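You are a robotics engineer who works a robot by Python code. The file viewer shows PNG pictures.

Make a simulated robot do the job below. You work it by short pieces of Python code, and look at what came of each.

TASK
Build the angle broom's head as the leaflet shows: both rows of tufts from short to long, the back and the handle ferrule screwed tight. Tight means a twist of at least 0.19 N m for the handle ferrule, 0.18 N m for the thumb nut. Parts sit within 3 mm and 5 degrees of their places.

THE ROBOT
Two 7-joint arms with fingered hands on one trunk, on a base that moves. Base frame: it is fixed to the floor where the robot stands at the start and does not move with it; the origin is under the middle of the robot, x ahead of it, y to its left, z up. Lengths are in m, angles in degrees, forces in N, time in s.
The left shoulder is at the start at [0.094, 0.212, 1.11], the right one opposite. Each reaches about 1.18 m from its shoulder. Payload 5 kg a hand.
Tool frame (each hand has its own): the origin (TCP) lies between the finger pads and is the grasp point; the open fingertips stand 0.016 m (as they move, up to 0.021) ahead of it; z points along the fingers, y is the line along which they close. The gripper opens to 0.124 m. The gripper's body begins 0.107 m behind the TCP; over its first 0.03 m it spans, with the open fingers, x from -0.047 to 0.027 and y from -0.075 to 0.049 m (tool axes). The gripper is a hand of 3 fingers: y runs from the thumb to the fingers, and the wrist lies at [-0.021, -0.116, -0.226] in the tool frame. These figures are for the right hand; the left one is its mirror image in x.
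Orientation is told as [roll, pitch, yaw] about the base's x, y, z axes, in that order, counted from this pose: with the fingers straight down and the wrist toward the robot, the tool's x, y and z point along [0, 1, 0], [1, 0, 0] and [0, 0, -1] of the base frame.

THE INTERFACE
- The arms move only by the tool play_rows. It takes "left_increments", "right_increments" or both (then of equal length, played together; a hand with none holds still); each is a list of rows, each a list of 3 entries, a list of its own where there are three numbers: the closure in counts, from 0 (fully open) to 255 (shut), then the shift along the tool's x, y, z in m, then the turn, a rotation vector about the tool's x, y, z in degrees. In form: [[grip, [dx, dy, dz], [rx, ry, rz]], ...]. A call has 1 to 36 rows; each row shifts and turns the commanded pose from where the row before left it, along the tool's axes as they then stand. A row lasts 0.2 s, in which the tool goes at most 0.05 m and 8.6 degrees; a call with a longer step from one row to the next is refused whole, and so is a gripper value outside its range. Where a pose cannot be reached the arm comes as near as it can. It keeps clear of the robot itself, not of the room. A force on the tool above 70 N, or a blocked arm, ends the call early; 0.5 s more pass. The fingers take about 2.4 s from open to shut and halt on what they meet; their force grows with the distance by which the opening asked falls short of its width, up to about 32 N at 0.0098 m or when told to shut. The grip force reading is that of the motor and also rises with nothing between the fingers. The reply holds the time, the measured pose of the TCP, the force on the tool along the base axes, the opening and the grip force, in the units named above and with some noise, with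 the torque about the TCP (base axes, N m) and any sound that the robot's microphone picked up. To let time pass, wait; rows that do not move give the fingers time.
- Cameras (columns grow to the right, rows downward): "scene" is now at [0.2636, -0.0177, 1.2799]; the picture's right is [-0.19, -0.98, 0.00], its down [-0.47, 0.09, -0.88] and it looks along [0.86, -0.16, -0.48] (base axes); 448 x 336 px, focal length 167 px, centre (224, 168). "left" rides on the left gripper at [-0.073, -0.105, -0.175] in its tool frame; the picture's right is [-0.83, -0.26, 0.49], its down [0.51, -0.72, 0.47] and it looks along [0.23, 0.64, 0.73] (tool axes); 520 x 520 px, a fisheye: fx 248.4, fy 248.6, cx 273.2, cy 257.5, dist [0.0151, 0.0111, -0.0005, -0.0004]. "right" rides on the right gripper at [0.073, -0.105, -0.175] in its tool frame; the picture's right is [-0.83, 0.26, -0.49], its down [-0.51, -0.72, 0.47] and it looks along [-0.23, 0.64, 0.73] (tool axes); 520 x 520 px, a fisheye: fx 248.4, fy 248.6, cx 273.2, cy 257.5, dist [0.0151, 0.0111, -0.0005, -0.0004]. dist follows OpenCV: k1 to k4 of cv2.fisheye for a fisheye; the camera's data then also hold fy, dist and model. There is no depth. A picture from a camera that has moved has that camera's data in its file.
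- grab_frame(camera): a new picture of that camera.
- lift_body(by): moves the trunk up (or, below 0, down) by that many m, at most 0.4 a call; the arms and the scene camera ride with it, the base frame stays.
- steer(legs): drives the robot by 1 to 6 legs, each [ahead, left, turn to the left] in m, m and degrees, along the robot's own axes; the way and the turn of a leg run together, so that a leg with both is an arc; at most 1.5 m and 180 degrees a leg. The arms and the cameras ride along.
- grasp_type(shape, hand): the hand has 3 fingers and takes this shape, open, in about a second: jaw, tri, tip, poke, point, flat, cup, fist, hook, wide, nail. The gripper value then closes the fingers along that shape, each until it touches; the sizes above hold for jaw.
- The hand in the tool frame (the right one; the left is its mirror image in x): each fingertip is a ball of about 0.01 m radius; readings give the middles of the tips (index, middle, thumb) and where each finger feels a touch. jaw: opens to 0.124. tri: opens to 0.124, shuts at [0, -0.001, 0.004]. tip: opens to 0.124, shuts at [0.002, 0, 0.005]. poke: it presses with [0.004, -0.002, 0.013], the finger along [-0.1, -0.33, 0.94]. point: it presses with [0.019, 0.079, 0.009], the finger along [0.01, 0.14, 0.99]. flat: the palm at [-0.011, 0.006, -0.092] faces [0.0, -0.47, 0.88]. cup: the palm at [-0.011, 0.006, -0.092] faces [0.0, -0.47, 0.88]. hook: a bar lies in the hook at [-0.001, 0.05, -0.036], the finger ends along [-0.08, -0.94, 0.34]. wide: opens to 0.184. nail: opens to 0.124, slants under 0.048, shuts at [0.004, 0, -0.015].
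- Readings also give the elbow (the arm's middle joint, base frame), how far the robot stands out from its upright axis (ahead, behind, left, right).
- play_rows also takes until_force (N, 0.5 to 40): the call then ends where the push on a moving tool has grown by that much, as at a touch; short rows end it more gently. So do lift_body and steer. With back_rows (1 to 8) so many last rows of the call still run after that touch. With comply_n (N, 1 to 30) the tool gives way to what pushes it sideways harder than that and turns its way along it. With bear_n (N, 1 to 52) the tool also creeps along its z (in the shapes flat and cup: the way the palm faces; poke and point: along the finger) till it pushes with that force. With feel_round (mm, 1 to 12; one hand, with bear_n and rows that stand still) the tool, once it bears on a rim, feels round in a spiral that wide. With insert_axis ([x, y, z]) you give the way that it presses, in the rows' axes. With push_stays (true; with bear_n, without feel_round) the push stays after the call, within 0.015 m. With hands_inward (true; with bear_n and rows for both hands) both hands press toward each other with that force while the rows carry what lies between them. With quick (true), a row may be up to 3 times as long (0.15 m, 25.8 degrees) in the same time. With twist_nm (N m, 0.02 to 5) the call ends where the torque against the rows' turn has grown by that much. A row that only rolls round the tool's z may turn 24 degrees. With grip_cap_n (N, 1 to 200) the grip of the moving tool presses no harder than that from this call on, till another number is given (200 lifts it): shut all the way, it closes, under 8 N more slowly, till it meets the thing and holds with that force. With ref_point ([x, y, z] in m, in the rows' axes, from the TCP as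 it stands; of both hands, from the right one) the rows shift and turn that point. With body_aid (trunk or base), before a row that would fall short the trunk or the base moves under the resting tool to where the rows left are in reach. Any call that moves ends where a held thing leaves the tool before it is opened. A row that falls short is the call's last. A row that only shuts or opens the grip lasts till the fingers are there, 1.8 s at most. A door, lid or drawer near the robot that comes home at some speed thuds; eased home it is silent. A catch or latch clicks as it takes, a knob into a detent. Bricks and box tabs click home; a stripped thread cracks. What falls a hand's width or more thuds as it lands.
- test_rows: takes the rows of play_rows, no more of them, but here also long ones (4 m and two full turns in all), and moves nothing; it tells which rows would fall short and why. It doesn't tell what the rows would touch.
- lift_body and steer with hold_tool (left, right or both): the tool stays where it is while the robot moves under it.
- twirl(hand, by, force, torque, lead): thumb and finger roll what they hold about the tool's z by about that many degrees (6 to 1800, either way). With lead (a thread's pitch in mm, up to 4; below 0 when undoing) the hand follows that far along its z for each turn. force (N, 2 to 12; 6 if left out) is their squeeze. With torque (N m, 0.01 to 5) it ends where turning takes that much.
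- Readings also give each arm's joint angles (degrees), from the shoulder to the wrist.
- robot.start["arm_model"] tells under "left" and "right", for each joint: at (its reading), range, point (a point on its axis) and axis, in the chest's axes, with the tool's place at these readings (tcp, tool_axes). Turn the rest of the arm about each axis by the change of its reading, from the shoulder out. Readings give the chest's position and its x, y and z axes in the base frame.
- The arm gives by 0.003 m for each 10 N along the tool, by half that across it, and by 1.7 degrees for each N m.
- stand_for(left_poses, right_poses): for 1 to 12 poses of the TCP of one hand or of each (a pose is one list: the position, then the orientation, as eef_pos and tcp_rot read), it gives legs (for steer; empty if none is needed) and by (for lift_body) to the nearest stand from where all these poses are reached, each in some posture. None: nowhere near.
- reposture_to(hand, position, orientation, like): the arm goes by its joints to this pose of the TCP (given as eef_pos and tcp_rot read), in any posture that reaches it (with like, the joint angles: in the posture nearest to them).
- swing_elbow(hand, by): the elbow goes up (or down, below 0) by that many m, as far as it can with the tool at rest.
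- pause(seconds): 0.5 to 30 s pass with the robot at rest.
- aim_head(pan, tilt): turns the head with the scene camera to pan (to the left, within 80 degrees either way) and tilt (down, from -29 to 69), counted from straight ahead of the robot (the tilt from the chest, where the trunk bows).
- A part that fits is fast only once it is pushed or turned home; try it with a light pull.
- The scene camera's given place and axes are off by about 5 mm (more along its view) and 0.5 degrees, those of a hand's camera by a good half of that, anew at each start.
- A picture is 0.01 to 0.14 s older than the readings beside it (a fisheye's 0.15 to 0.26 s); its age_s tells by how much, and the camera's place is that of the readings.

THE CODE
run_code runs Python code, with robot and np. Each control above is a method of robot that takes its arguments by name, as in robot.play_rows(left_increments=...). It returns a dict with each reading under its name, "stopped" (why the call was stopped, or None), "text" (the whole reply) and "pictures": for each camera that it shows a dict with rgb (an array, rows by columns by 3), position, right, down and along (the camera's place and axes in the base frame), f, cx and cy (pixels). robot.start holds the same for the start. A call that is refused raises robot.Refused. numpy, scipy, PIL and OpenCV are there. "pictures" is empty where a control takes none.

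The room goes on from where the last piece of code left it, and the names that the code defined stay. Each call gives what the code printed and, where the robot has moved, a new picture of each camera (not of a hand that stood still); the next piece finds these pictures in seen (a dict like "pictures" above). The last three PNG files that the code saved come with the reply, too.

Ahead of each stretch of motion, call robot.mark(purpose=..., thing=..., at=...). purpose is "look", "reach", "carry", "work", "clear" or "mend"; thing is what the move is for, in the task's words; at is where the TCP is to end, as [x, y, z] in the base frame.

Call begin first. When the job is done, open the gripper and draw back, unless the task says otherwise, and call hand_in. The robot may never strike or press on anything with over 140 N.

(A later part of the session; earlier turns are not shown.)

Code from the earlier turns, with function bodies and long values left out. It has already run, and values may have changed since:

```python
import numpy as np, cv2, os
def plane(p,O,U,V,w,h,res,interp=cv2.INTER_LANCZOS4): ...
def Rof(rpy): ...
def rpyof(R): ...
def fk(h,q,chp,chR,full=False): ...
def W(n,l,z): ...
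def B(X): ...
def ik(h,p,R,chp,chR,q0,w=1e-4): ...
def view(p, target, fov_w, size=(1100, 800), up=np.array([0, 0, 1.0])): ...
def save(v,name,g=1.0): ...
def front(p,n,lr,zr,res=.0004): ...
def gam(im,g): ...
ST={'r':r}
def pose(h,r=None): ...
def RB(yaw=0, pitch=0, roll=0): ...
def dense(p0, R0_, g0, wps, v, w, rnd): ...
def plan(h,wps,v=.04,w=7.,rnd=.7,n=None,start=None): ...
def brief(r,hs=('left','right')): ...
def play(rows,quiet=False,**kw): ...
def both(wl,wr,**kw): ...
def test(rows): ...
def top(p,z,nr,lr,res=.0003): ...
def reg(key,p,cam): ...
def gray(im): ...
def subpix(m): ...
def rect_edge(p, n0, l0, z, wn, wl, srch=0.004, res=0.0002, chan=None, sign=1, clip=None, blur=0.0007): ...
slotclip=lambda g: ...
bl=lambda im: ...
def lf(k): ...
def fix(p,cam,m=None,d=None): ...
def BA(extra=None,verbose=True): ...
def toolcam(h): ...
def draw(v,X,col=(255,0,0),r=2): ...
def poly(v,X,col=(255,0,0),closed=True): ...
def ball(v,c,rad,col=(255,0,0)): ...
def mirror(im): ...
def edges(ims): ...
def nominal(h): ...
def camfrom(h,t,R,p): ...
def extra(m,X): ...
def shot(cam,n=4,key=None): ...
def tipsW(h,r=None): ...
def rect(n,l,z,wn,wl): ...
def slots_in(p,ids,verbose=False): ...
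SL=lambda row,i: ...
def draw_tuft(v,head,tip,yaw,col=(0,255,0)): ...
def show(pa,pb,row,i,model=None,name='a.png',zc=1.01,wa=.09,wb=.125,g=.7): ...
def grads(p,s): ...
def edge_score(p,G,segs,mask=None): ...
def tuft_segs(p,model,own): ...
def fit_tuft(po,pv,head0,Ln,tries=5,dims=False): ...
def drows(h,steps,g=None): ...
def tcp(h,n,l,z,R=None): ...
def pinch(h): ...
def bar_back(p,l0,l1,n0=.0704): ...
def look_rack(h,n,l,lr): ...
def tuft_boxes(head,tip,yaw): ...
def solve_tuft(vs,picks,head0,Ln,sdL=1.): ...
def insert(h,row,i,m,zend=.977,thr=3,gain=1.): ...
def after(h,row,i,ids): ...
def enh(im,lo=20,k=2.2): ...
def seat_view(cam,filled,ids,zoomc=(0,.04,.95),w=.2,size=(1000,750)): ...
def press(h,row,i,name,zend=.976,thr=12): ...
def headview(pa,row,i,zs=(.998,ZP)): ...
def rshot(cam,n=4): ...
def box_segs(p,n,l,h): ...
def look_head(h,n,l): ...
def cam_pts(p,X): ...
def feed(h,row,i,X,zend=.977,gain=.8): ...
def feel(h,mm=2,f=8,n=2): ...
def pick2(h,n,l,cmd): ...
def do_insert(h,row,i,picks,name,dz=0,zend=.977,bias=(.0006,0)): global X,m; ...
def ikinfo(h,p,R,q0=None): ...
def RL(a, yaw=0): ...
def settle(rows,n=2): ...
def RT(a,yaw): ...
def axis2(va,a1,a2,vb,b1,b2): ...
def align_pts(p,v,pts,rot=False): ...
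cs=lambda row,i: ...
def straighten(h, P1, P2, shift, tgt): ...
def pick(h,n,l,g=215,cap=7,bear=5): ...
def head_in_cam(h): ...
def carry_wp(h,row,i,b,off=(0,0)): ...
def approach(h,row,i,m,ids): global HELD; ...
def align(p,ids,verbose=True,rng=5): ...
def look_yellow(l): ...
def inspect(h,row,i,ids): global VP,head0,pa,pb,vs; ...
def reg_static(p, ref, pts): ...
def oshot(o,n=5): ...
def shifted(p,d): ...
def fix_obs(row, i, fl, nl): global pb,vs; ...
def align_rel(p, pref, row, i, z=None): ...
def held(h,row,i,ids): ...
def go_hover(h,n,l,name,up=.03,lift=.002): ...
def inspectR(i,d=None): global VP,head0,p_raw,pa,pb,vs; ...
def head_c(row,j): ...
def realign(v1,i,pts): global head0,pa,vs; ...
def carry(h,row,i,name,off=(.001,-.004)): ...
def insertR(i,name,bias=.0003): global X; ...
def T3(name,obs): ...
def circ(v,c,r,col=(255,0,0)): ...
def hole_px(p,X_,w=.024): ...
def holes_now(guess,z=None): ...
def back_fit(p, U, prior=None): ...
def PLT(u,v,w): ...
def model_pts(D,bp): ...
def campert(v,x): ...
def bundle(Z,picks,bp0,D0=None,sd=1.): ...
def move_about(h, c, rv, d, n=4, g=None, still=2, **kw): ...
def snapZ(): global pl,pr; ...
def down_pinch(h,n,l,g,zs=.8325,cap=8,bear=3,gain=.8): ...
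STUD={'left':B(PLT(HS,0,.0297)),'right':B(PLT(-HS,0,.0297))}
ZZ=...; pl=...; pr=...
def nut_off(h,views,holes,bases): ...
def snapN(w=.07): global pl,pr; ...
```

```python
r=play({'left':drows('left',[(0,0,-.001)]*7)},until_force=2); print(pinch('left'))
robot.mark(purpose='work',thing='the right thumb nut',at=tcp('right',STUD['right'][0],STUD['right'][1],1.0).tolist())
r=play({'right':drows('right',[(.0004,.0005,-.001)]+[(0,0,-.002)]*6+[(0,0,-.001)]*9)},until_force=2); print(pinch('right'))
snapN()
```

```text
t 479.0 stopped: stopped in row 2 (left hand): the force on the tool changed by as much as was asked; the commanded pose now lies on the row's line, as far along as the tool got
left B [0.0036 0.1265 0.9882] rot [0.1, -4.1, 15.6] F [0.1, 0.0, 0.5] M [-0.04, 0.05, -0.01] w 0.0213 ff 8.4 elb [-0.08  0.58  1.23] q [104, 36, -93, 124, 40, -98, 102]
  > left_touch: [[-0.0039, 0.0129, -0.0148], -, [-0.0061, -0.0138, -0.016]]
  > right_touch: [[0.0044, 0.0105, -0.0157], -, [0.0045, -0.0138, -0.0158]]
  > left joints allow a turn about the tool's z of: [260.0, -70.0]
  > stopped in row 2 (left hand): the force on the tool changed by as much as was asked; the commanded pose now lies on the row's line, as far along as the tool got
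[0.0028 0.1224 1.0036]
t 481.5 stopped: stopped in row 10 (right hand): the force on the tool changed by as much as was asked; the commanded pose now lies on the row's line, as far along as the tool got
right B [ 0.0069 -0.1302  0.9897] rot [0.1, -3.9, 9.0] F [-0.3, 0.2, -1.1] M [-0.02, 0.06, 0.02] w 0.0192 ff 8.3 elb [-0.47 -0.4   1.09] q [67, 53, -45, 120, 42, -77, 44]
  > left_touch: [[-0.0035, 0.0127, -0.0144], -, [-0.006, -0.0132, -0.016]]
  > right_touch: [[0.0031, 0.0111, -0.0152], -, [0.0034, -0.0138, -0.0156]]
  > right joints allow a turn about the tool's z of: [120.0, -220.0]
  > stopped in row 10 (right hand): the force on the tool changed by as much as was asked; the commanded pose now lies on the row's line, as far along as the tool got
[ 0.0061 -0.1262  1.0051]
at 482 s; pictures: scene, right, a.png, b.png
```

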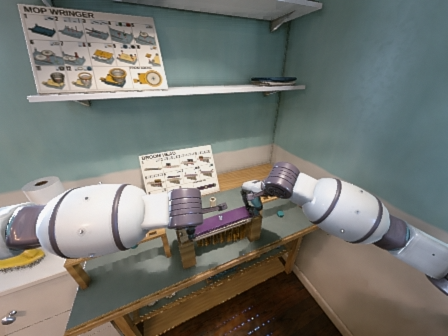

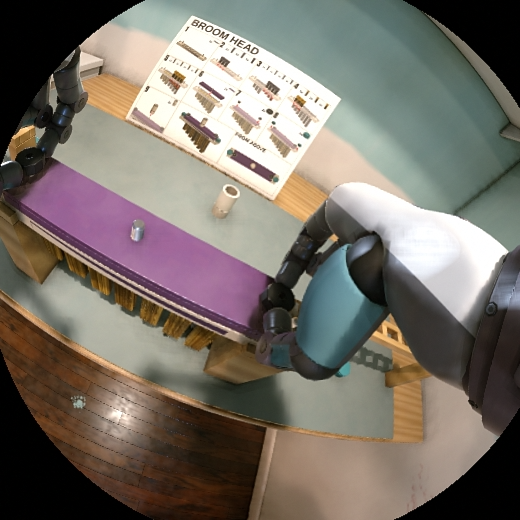

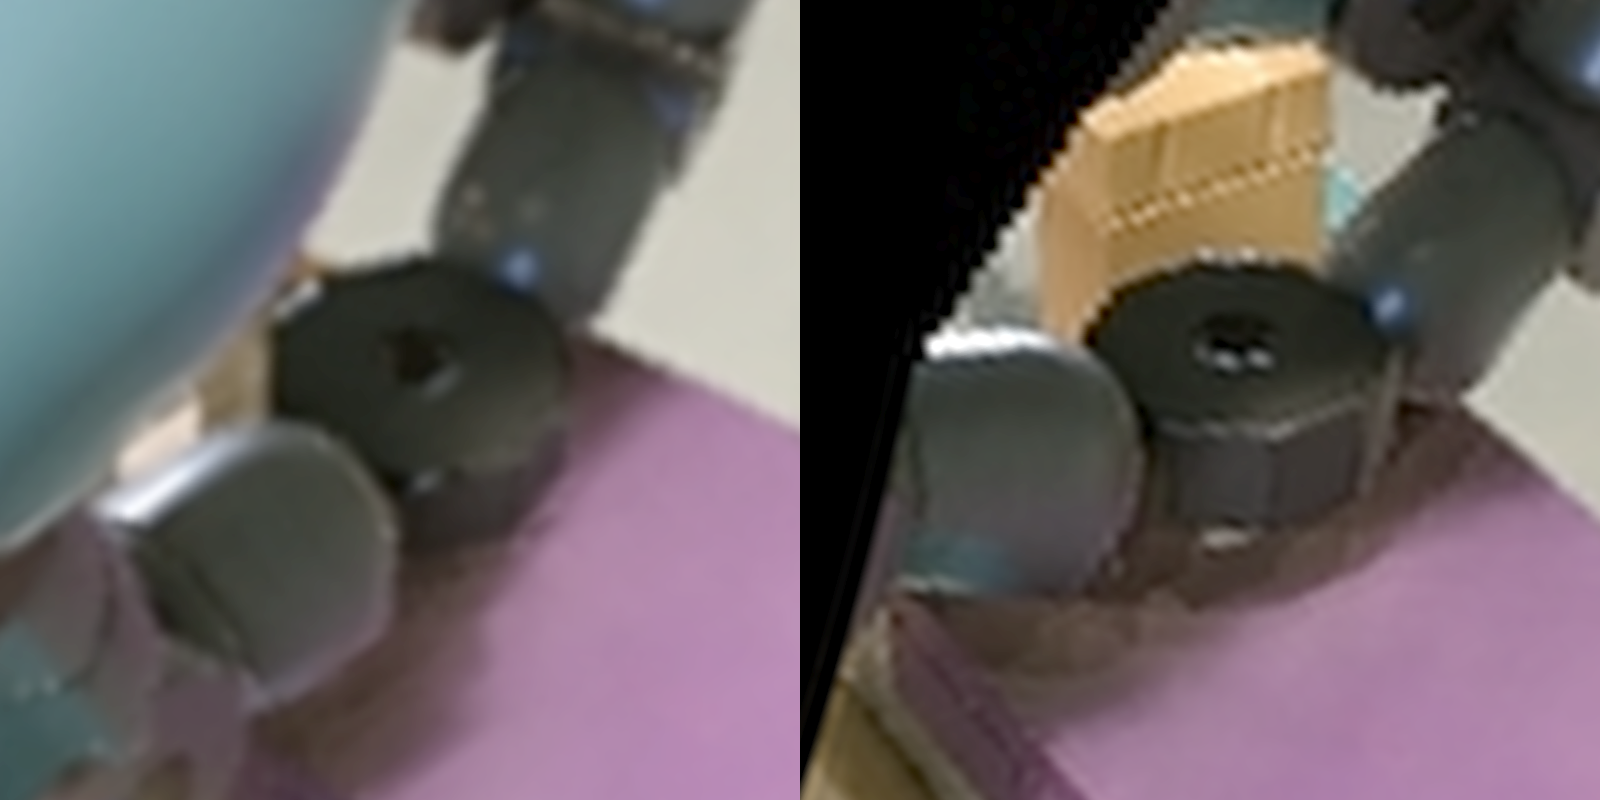

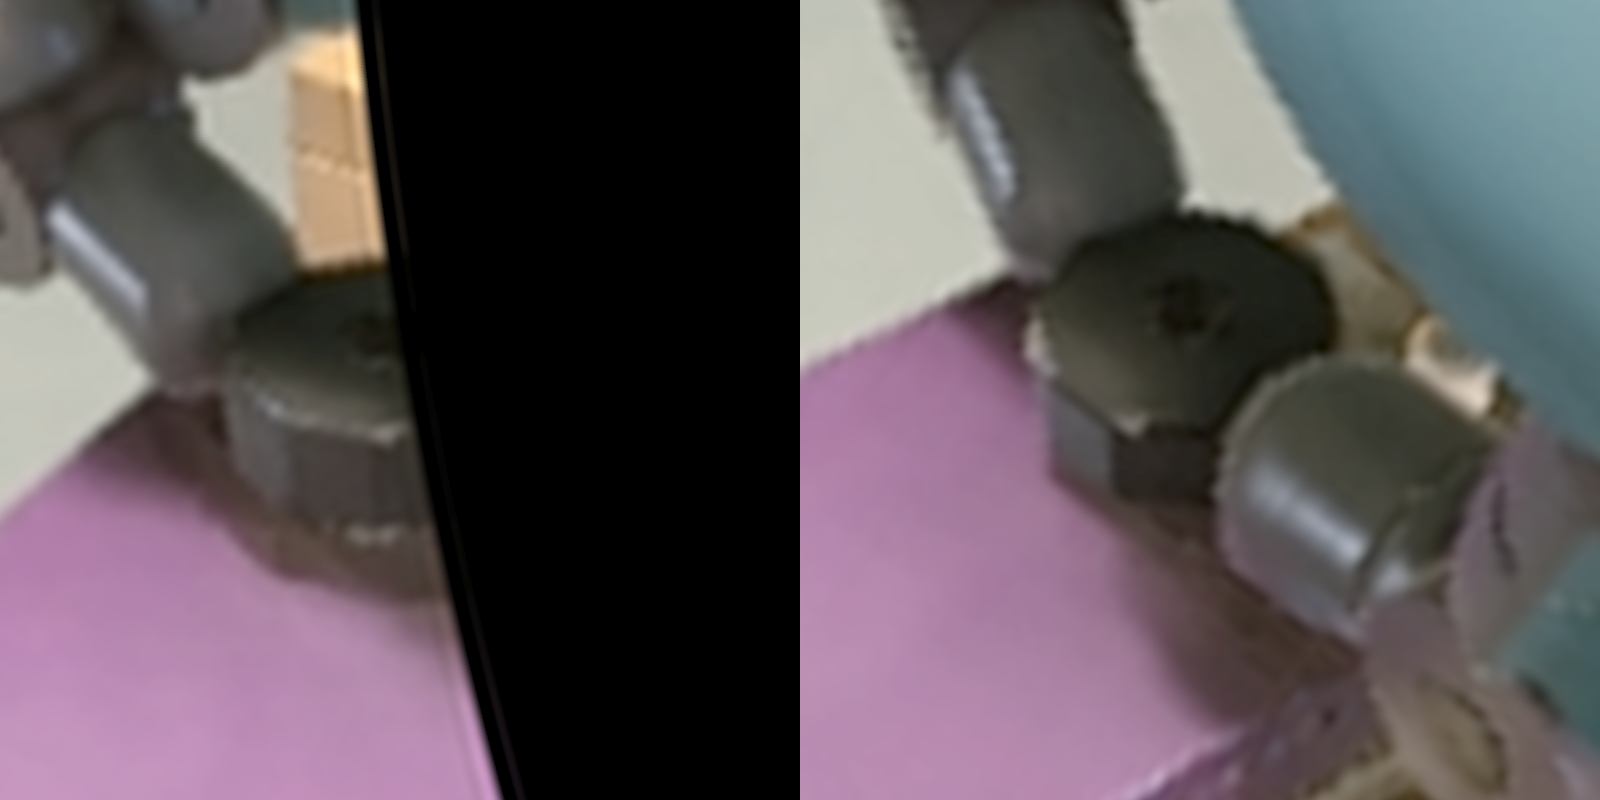

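```python
robot.mark(purpose='work',thing='the left thumb nut',at=tcp('left',STUD['left'][0],STUD['left'][1],1.0).tolist())
r=robot.twirl(hand='left',by=360,force=6,torque=.1,lead=1.25); ST['r']=r; brief(r,('left',)); print(r['left_fingertips'],pinch('left'))
snapN()
```

```text
t 505.9 stopped: None
left B [0.0058 0.1261 0.9886] rot [0.1, -4.3, 15.5] F [0.5, 0.2, -0.8] M [0.03, 0.0, -0.02] w 0.0288 ff 0.1 elb [-0.08  0.58  1.23] q [104, 35, -93, 124, 40, -98, 103]
  > right_touch: [[0.0043, 0.0112, -0.0151], -, [0.0044, -0.0136, -0.0157]]
  > fingers rolled: 359.0
  > strokes: 12
[[-0.0075, 0.0243, -0.0137], [0.013, -0.0033, -0.063], [-0.0021, -0.0241, -0.0168]] [0.0049 0.122  1.0039]
at 506 s; pictures: scene, left, a.png, b.png
```

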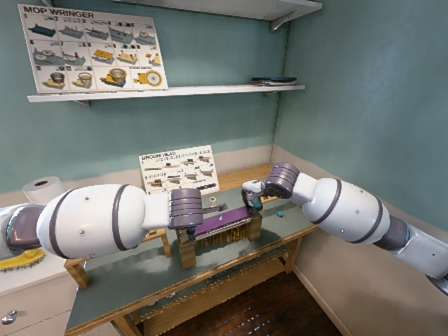

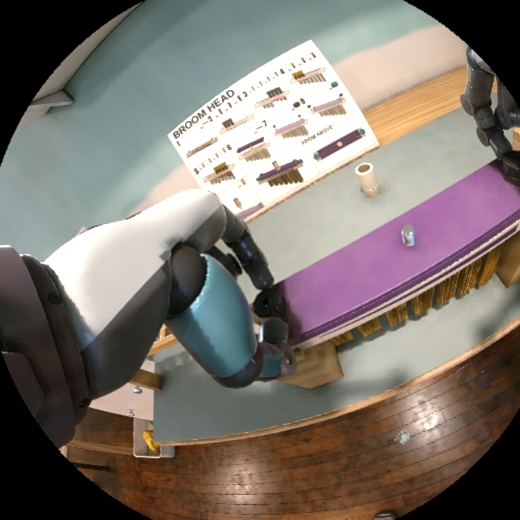

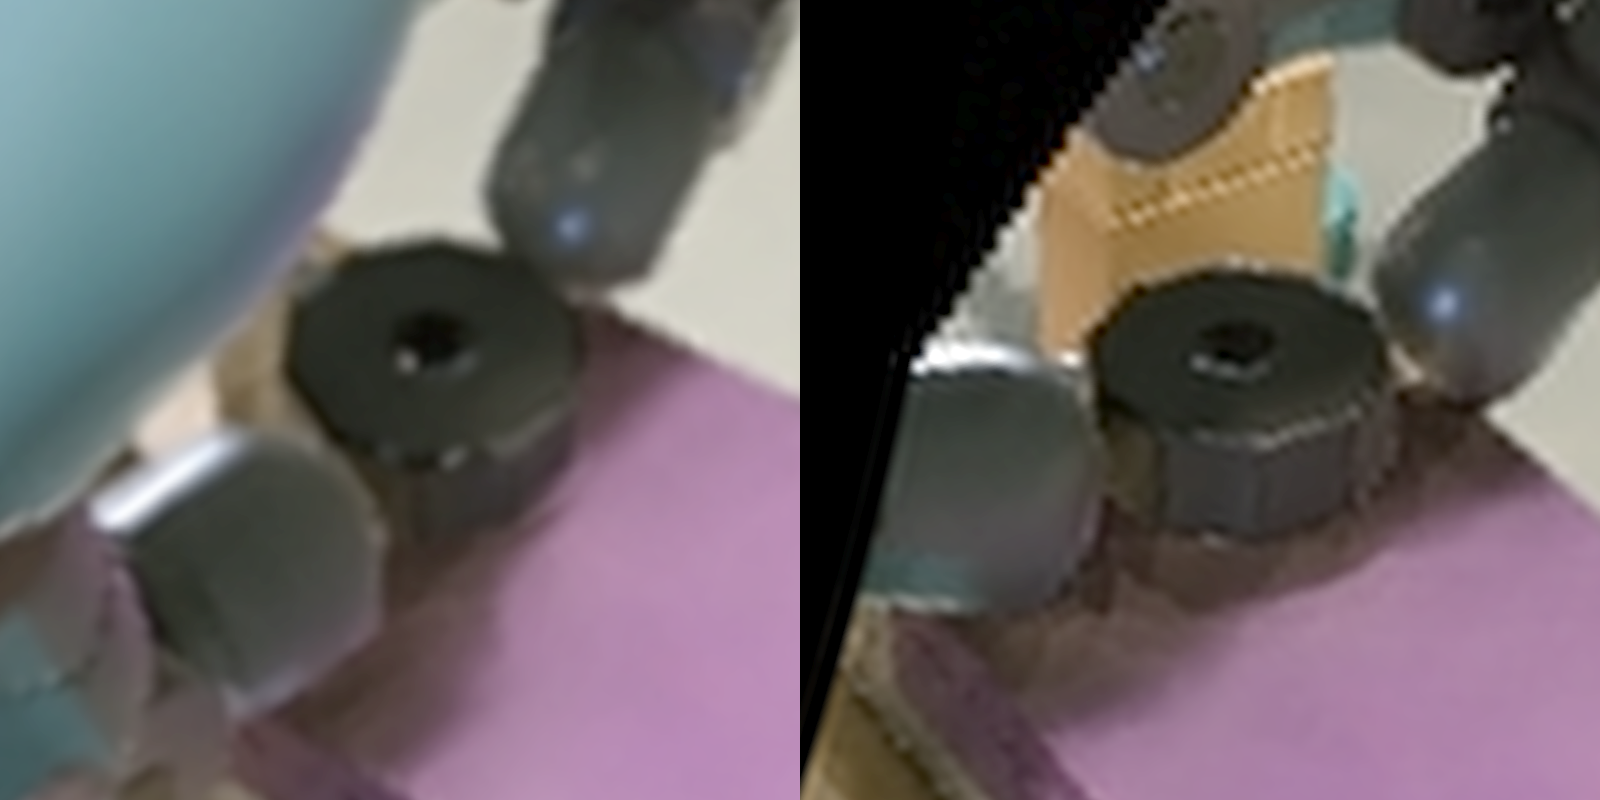

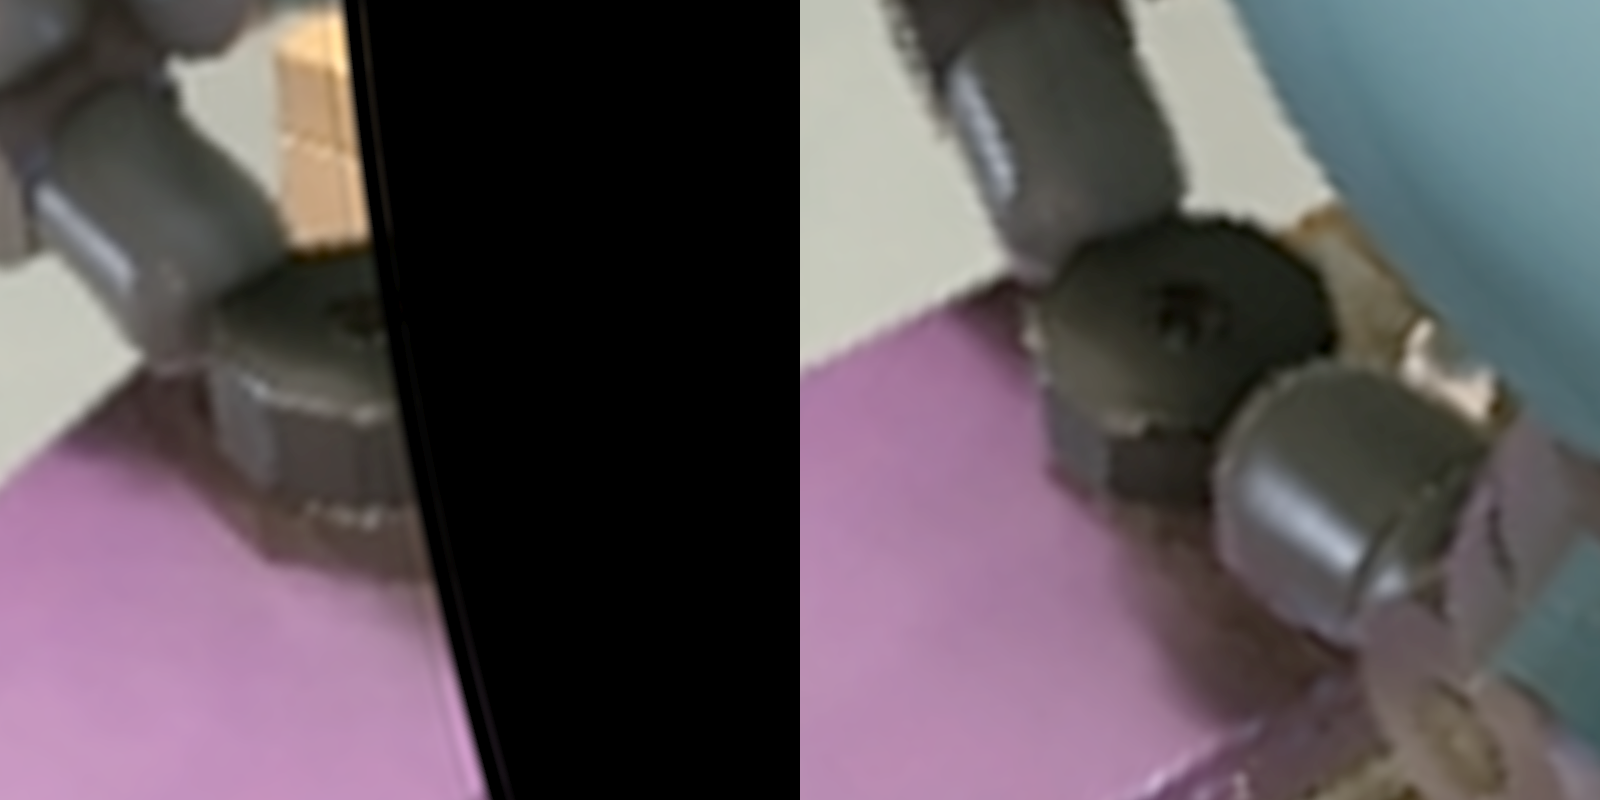

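```python
OLD=dict(ZZ)
def shift_of(a,b,box,s=45):
    x0,y0,x1,y1=box; f=lambda im:cv2.GaussianBlur(np.log(im.astype(np.float32).mean(2)+10),(0,0),3)
    T=f(a)[y0:y1,x0:x1]; I=f(b)[y0-s:y1+s,x0-s:x1+s]; x,y,sc=subpix(cv2.matchTemplate(I,T,cv2.TM_CCOEFF_NORMED)); return round(x-s,1),round(y-s,1),round(sc,2)
r=robot.twirl(hand='left',by=900,force=6,torque=.1,lead=1.0); ST['r']=r; brief(r,('left',)); print(r['left_fingertips'],pinch('left'))
snapN(); print(shift_of(OLD['rL']['rgb'],ZZ['rL']['rgb'],(370,240,510,400)),shift_of(OLD['rL']['rgb'],ZZ['rL']['rgb'],(100,640,250,740)))
```

```text
t 567.5 stopped: None
left B [0.0056 0.1264 0.9835] rot [0.1, -4.3, 15.5] F [0.2, -0.2, -0.1] M [0.03, 0.01, -0.01] w 0.0282 ff 0.1 elb [-0.07  0.58  1.23] q [104, 36, -93, 124, 40, -98, 103]
  > right_touch: [[0.0044, 0.0107, -0.0141], -, [0.0041, -0.0137, -0.0163]]
  > fingers rolled: 898.0
  > strokes: 30
[[-0.0048, 0.0238, -0.0142], [0.0133, -0.0029, -0.0616], [-0.0021, -0.0241, -0.0168]] [0.0046 0.1223 0.9988]
(np.float64(-1.0), np.float64(15.8), np.float32(0.81)) (np.float64(11.2), np.float64(28.5), np.float32(0.8))
at 567 s; pictures: scene, a.png, b.png
```

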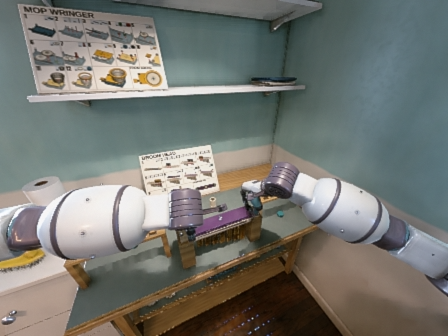

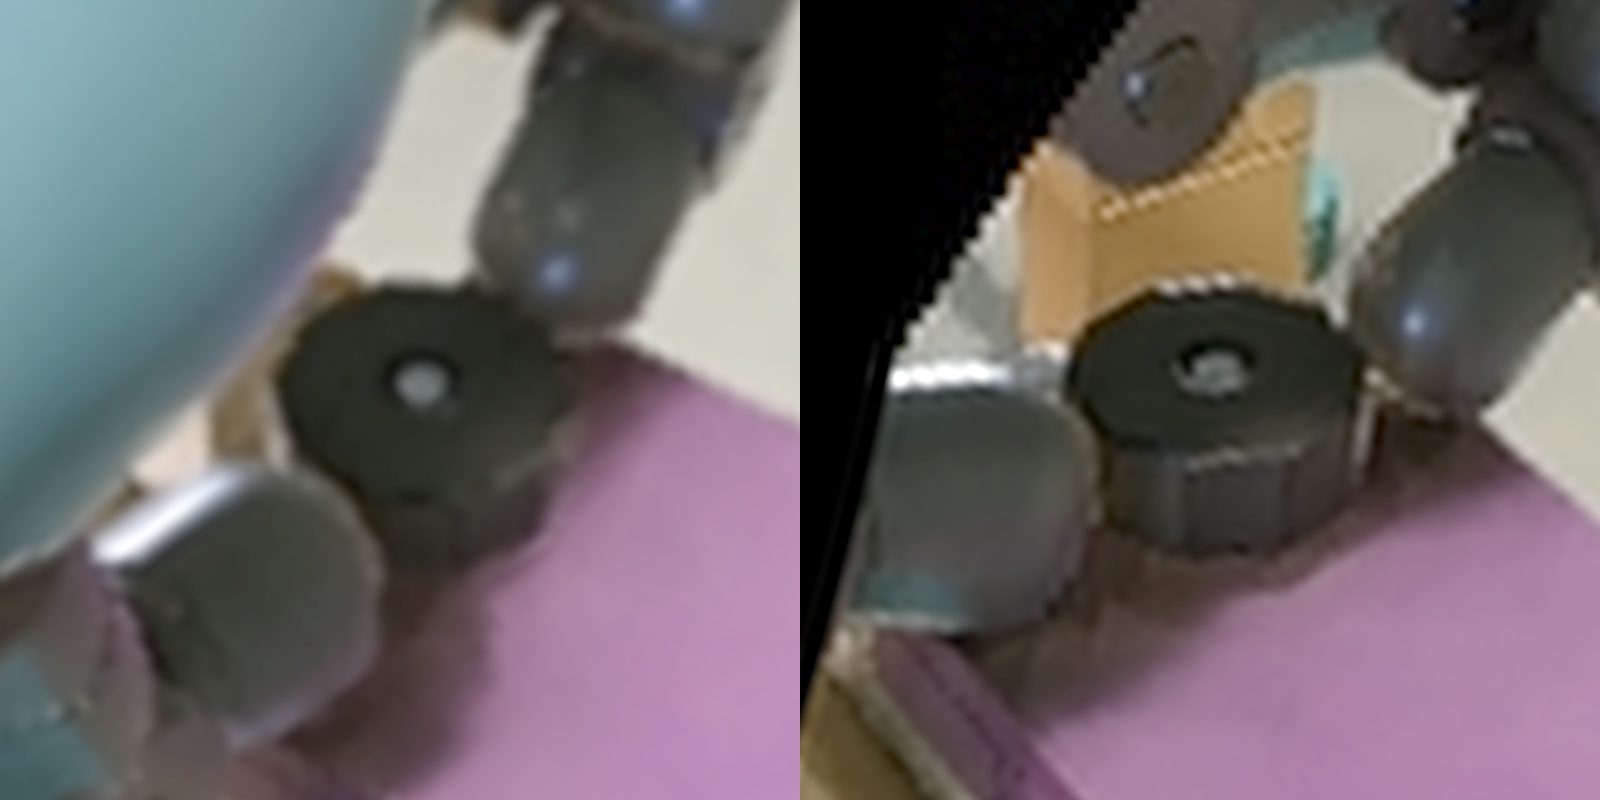

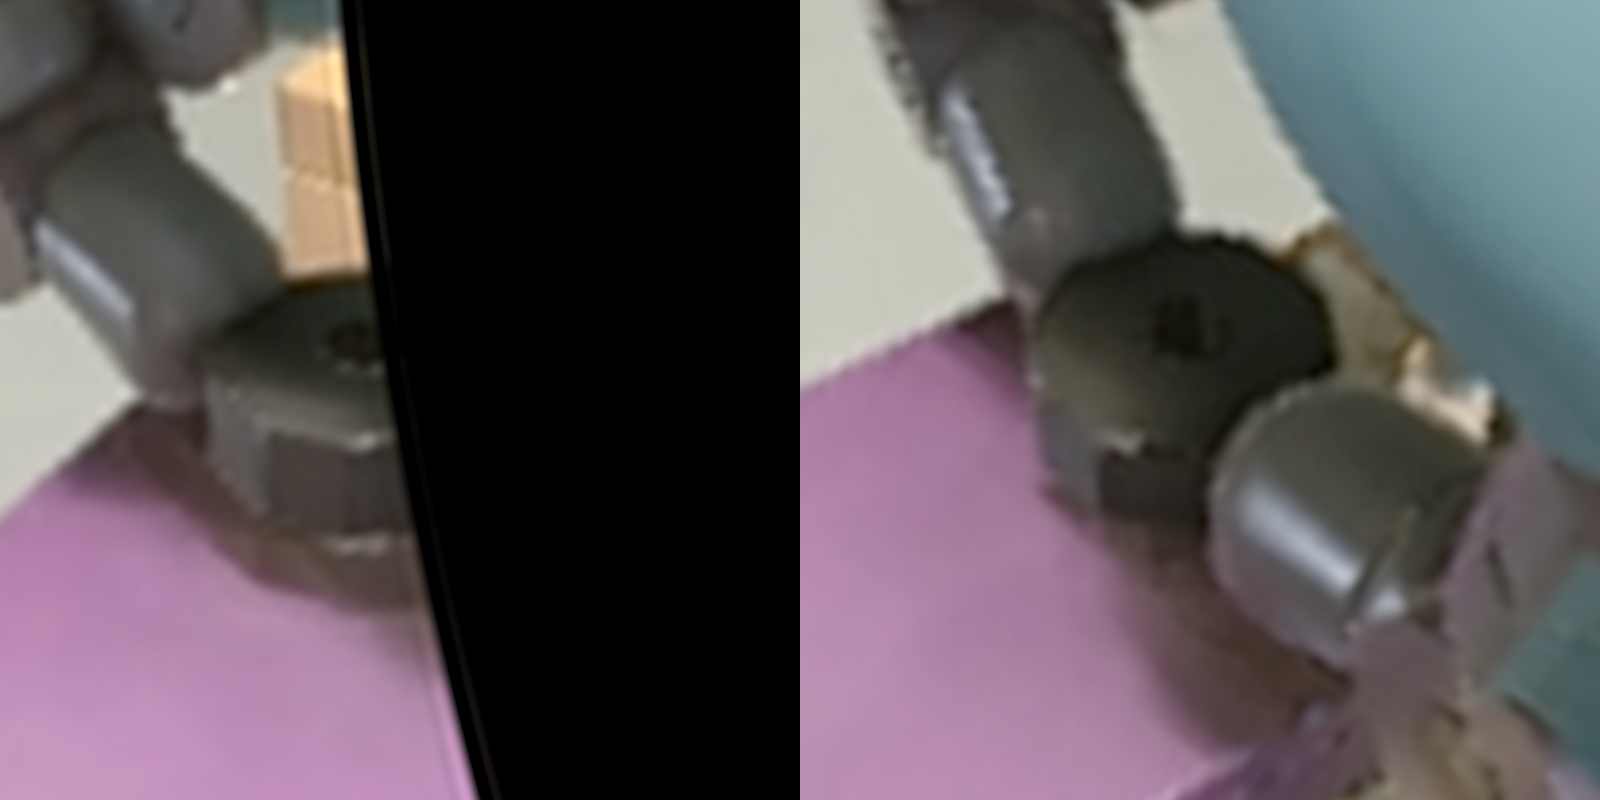

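```python
OLD=dict(ZZ)
r=robot.twirl(hand='left',by=360,force=6,torque=.1); ST['r']=r; brief(r,('left',)); print(r['left_fingertips'],pinch('left'))
snapN(); print(shift_of(OLD['rL']['rgb'],ZZ['rL']['rgb'],(300,280,510,440)),shift_of(OLD['rL']['rgb'],ZZ['rL']['rgb'],(640,400,750,560)))
```

```text
t 603.9 stopped: the twist at the wrist rose to the torque asked for
left B [0.0062 0.1267 0.9835] rot [0.0, -4.3, 15.4] F [-1.1, 0.3, 1.0] M [-0.01, 0.02, -0.05] w 0.0451 ff 0.0 elb [-0.08  0.58  1.23] q [104, 36, -92, 124, 40, -98, 102]
  > left_touch: [-, -, [-0.0001, -0.0306, -0.0063]]
  > right_touch: [[0.0041, 0.0111, -0.0152], -, [0.0032, -0.0141, -0.0153]]
  > fingers rolled: 353.0
  > strokes: 11
  > stopped: the twist at the wrist rose to the torque asked for
[[-0.003, 0.0328, -0.0156], [0.0127, -0.0037, -0.0572], [-0.0037, -0.033, -0.0174]] [0.0052 0.1227 0.9989]
(np.float64(-2.0), np.float64(6.8), np.float32(0.89)) (np.float64(-14.8), np.float64(-4.2), np.float32(0.94))
at 604 s; pictures: scene, left, a.png, b.png
```

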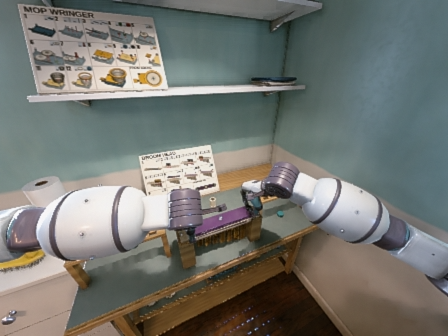

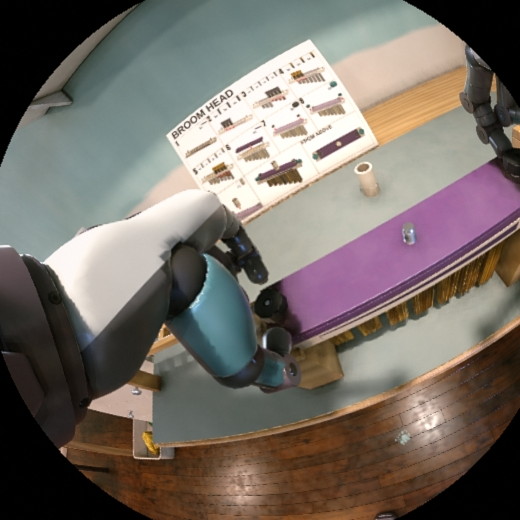

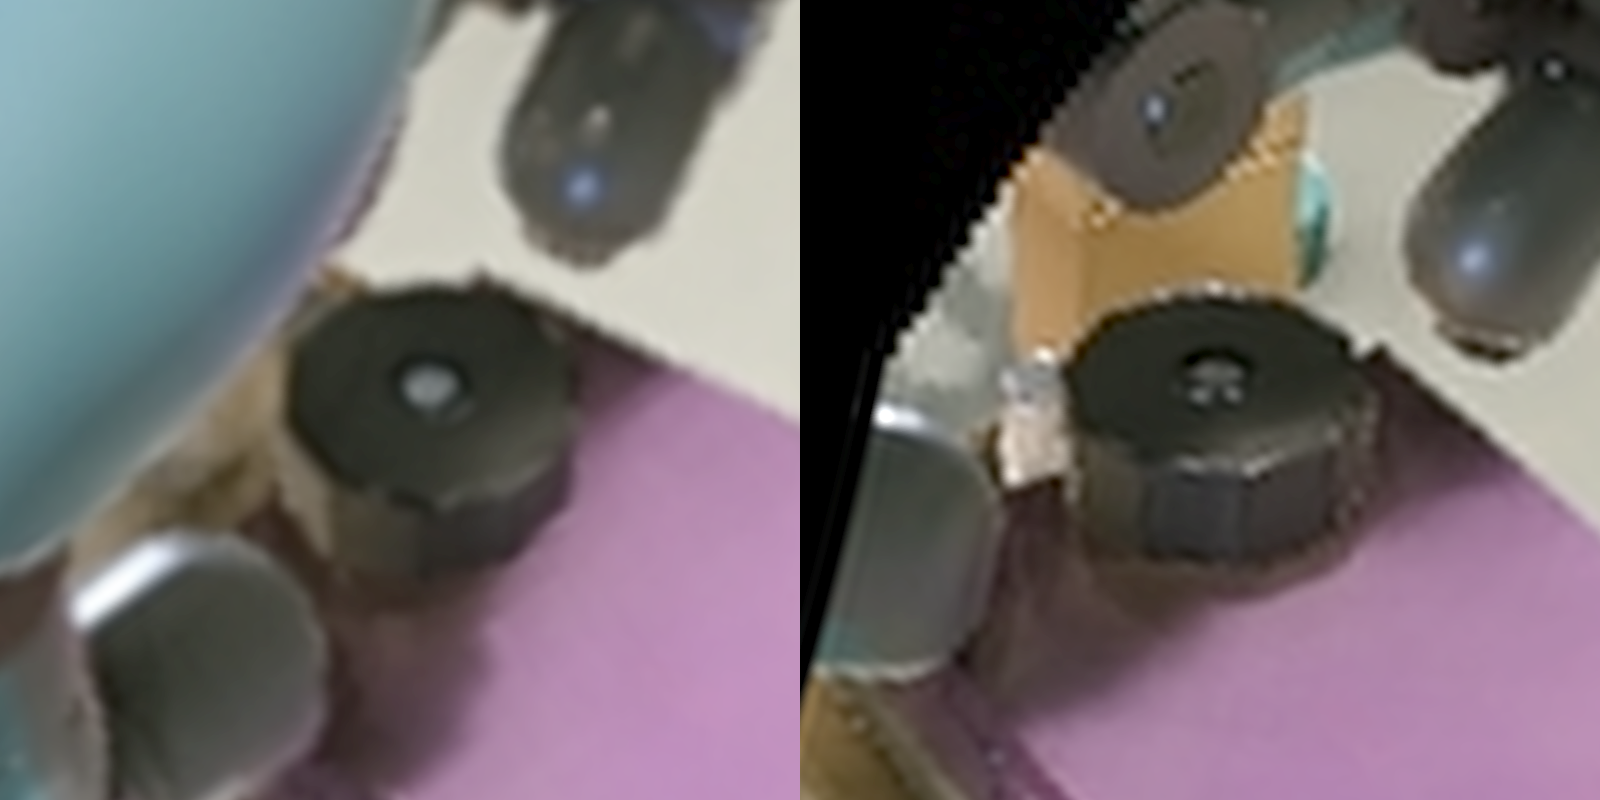

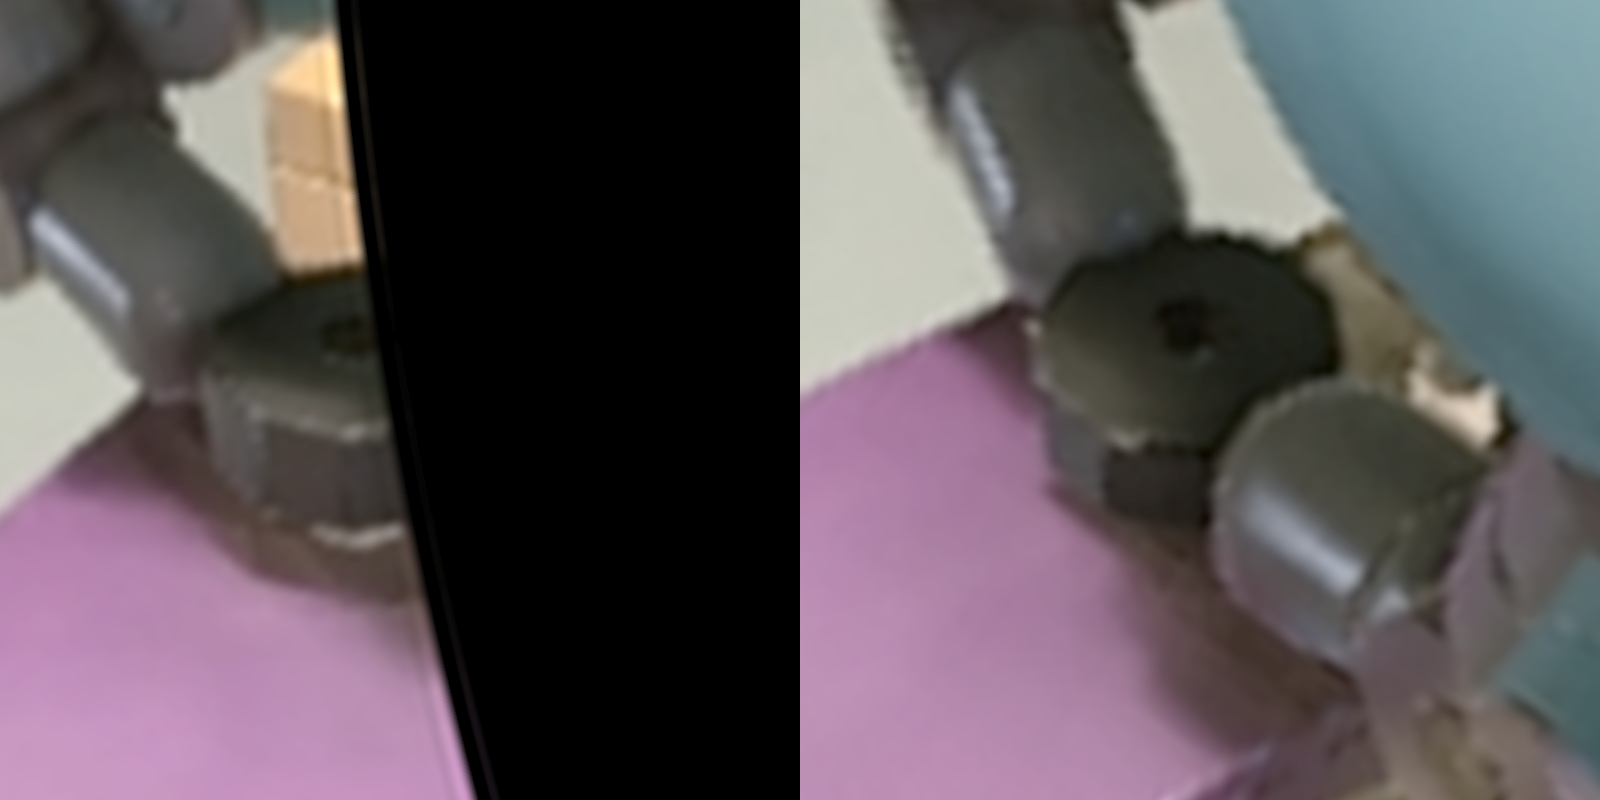

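```python
robot.mark(purpose='work',thing='the right thumb nut',at=tcp('right',STUD['right'][0],STUD['right'][1],1.0).tolist())
r=robot.twirl(hand='right',by=900,force=6,torque=.1,lead=1.0); ST['r']=r; brief(r,('right',)); print(r['right_fingertips'],pinch('right'))
snapN()
```

```text
t 661.2 stopped: None
right B [ 0.0058 -0.1308  0.9866] rot [0.0, -3.9, 9.0] F [-0.7, 0.7, -0.1] M [0.0, 0.01, -0.01] w 0.0251 ff 0.1 elb [-0.47 -0.4   1.08] q [67, 53, -45, 120, 42, -77, 44]
  > fingers rolled: 898.0
  > strokes: 29
[[0.0127, 0.0224, -0.0143], [-0.0128, -0.003, -0.0617], [-0.004, -0.0249, -0.016]] [ 0.005  -0.1268  1.002 ]
at 661 s; pictures: scene, right, a.png, b.png
```

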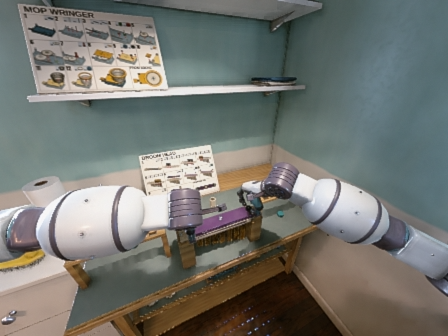

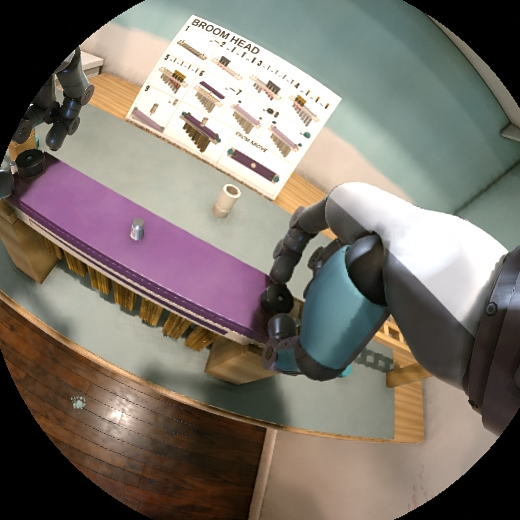

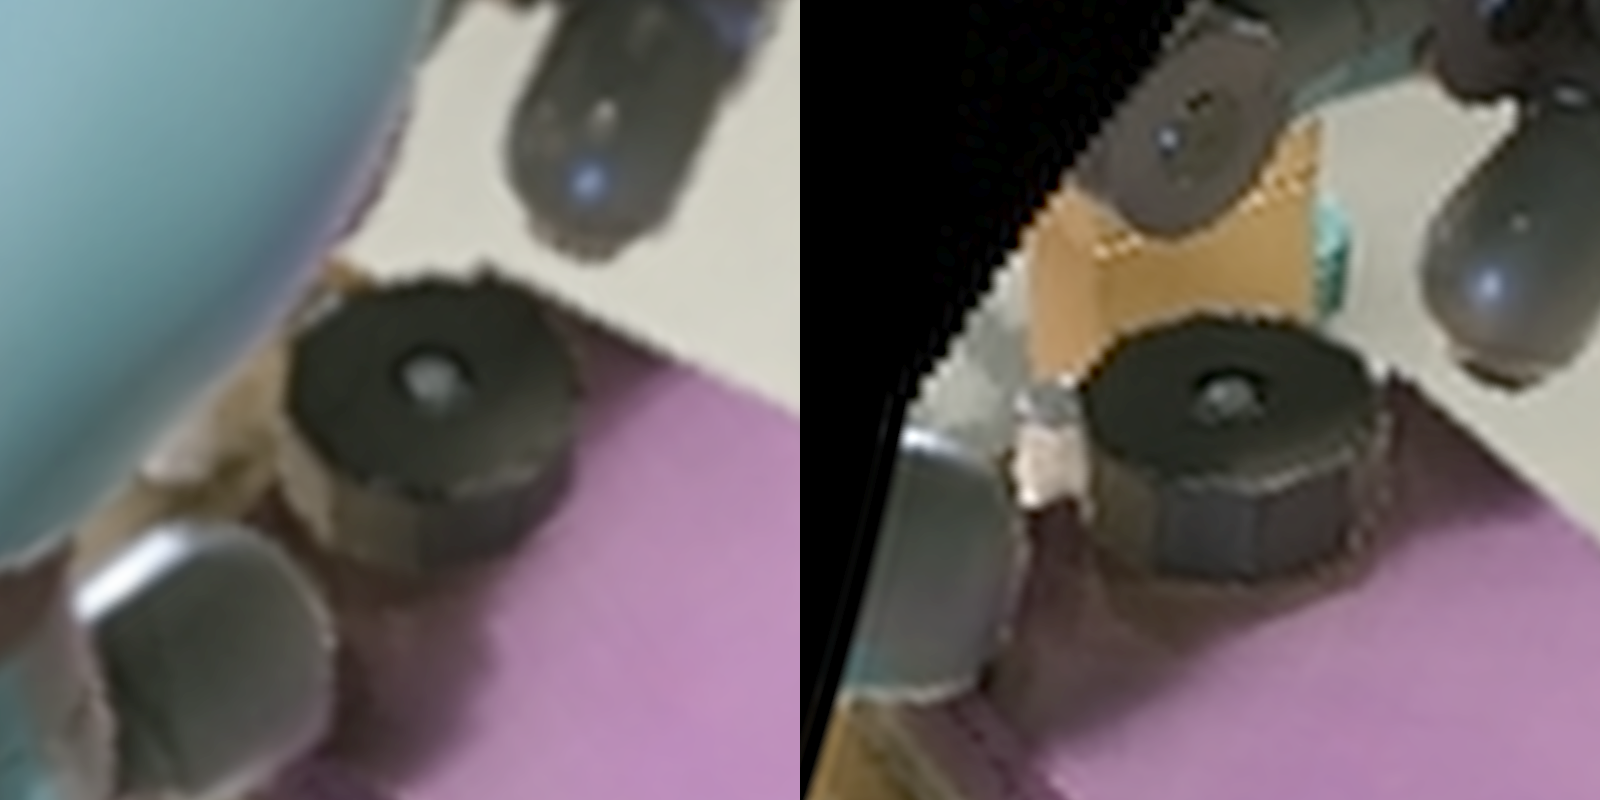

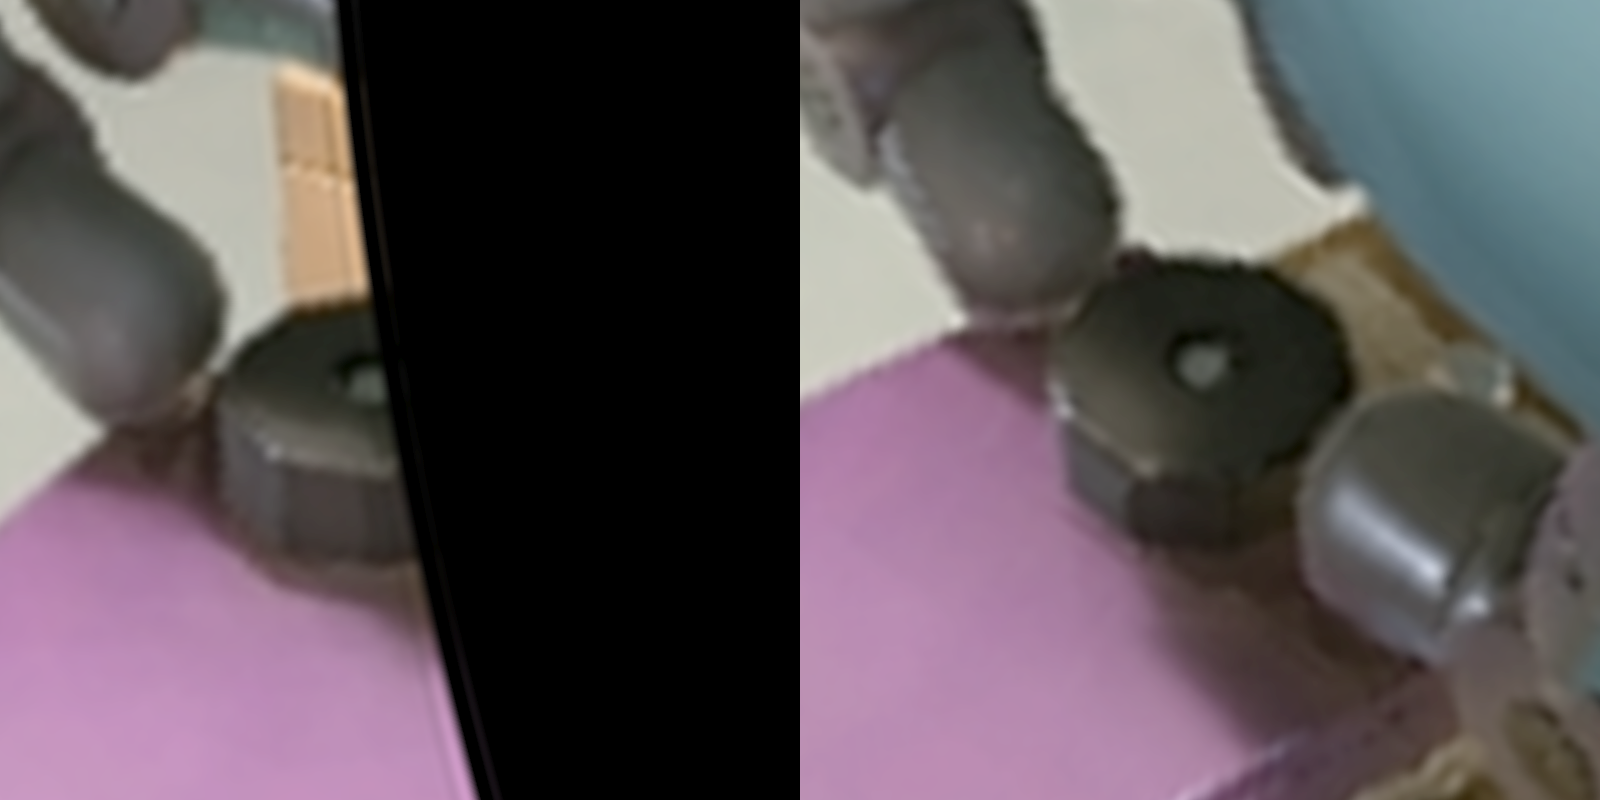

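```python
r=robot.twirl(hand='right',by=720,force=6,torque=.1,lead=.8); ST['r']=r; brief(r,('right',)); print(r['right_fingertips'],pinch('right'))
snapN()
```

```text
t 692.1 stopped: the twist at the wrist rose to the torque asked for
right B [ 0.005  -0.1287  0.9842] rot [1.8, -3.6, -7.4] F [-0.2, -0.7, 1.3] M [-0.01, 0.05, 0.03] w 0.0277 ff 0.1 elb [-0.45 -0.38  1.07] q [66, 49, -44, 122, 33, -88, 59]
  > right_touch: [-, -, [0.0011, -0.0283, -0.0061]]
  > fingers rolled: 199.0
  > strokes: 8
  > stopped: the twist at the wrist rose to the torque asked for
[[0.0045, 0.0218, -0.0143], [-0.0129, -0.0037, -0.0692], [0.0007, -0.0264, -0.0167]] [ 0.0053 -0.125   0.9997]
at 692 s; pictures: scene, right, a.png, b.png
```

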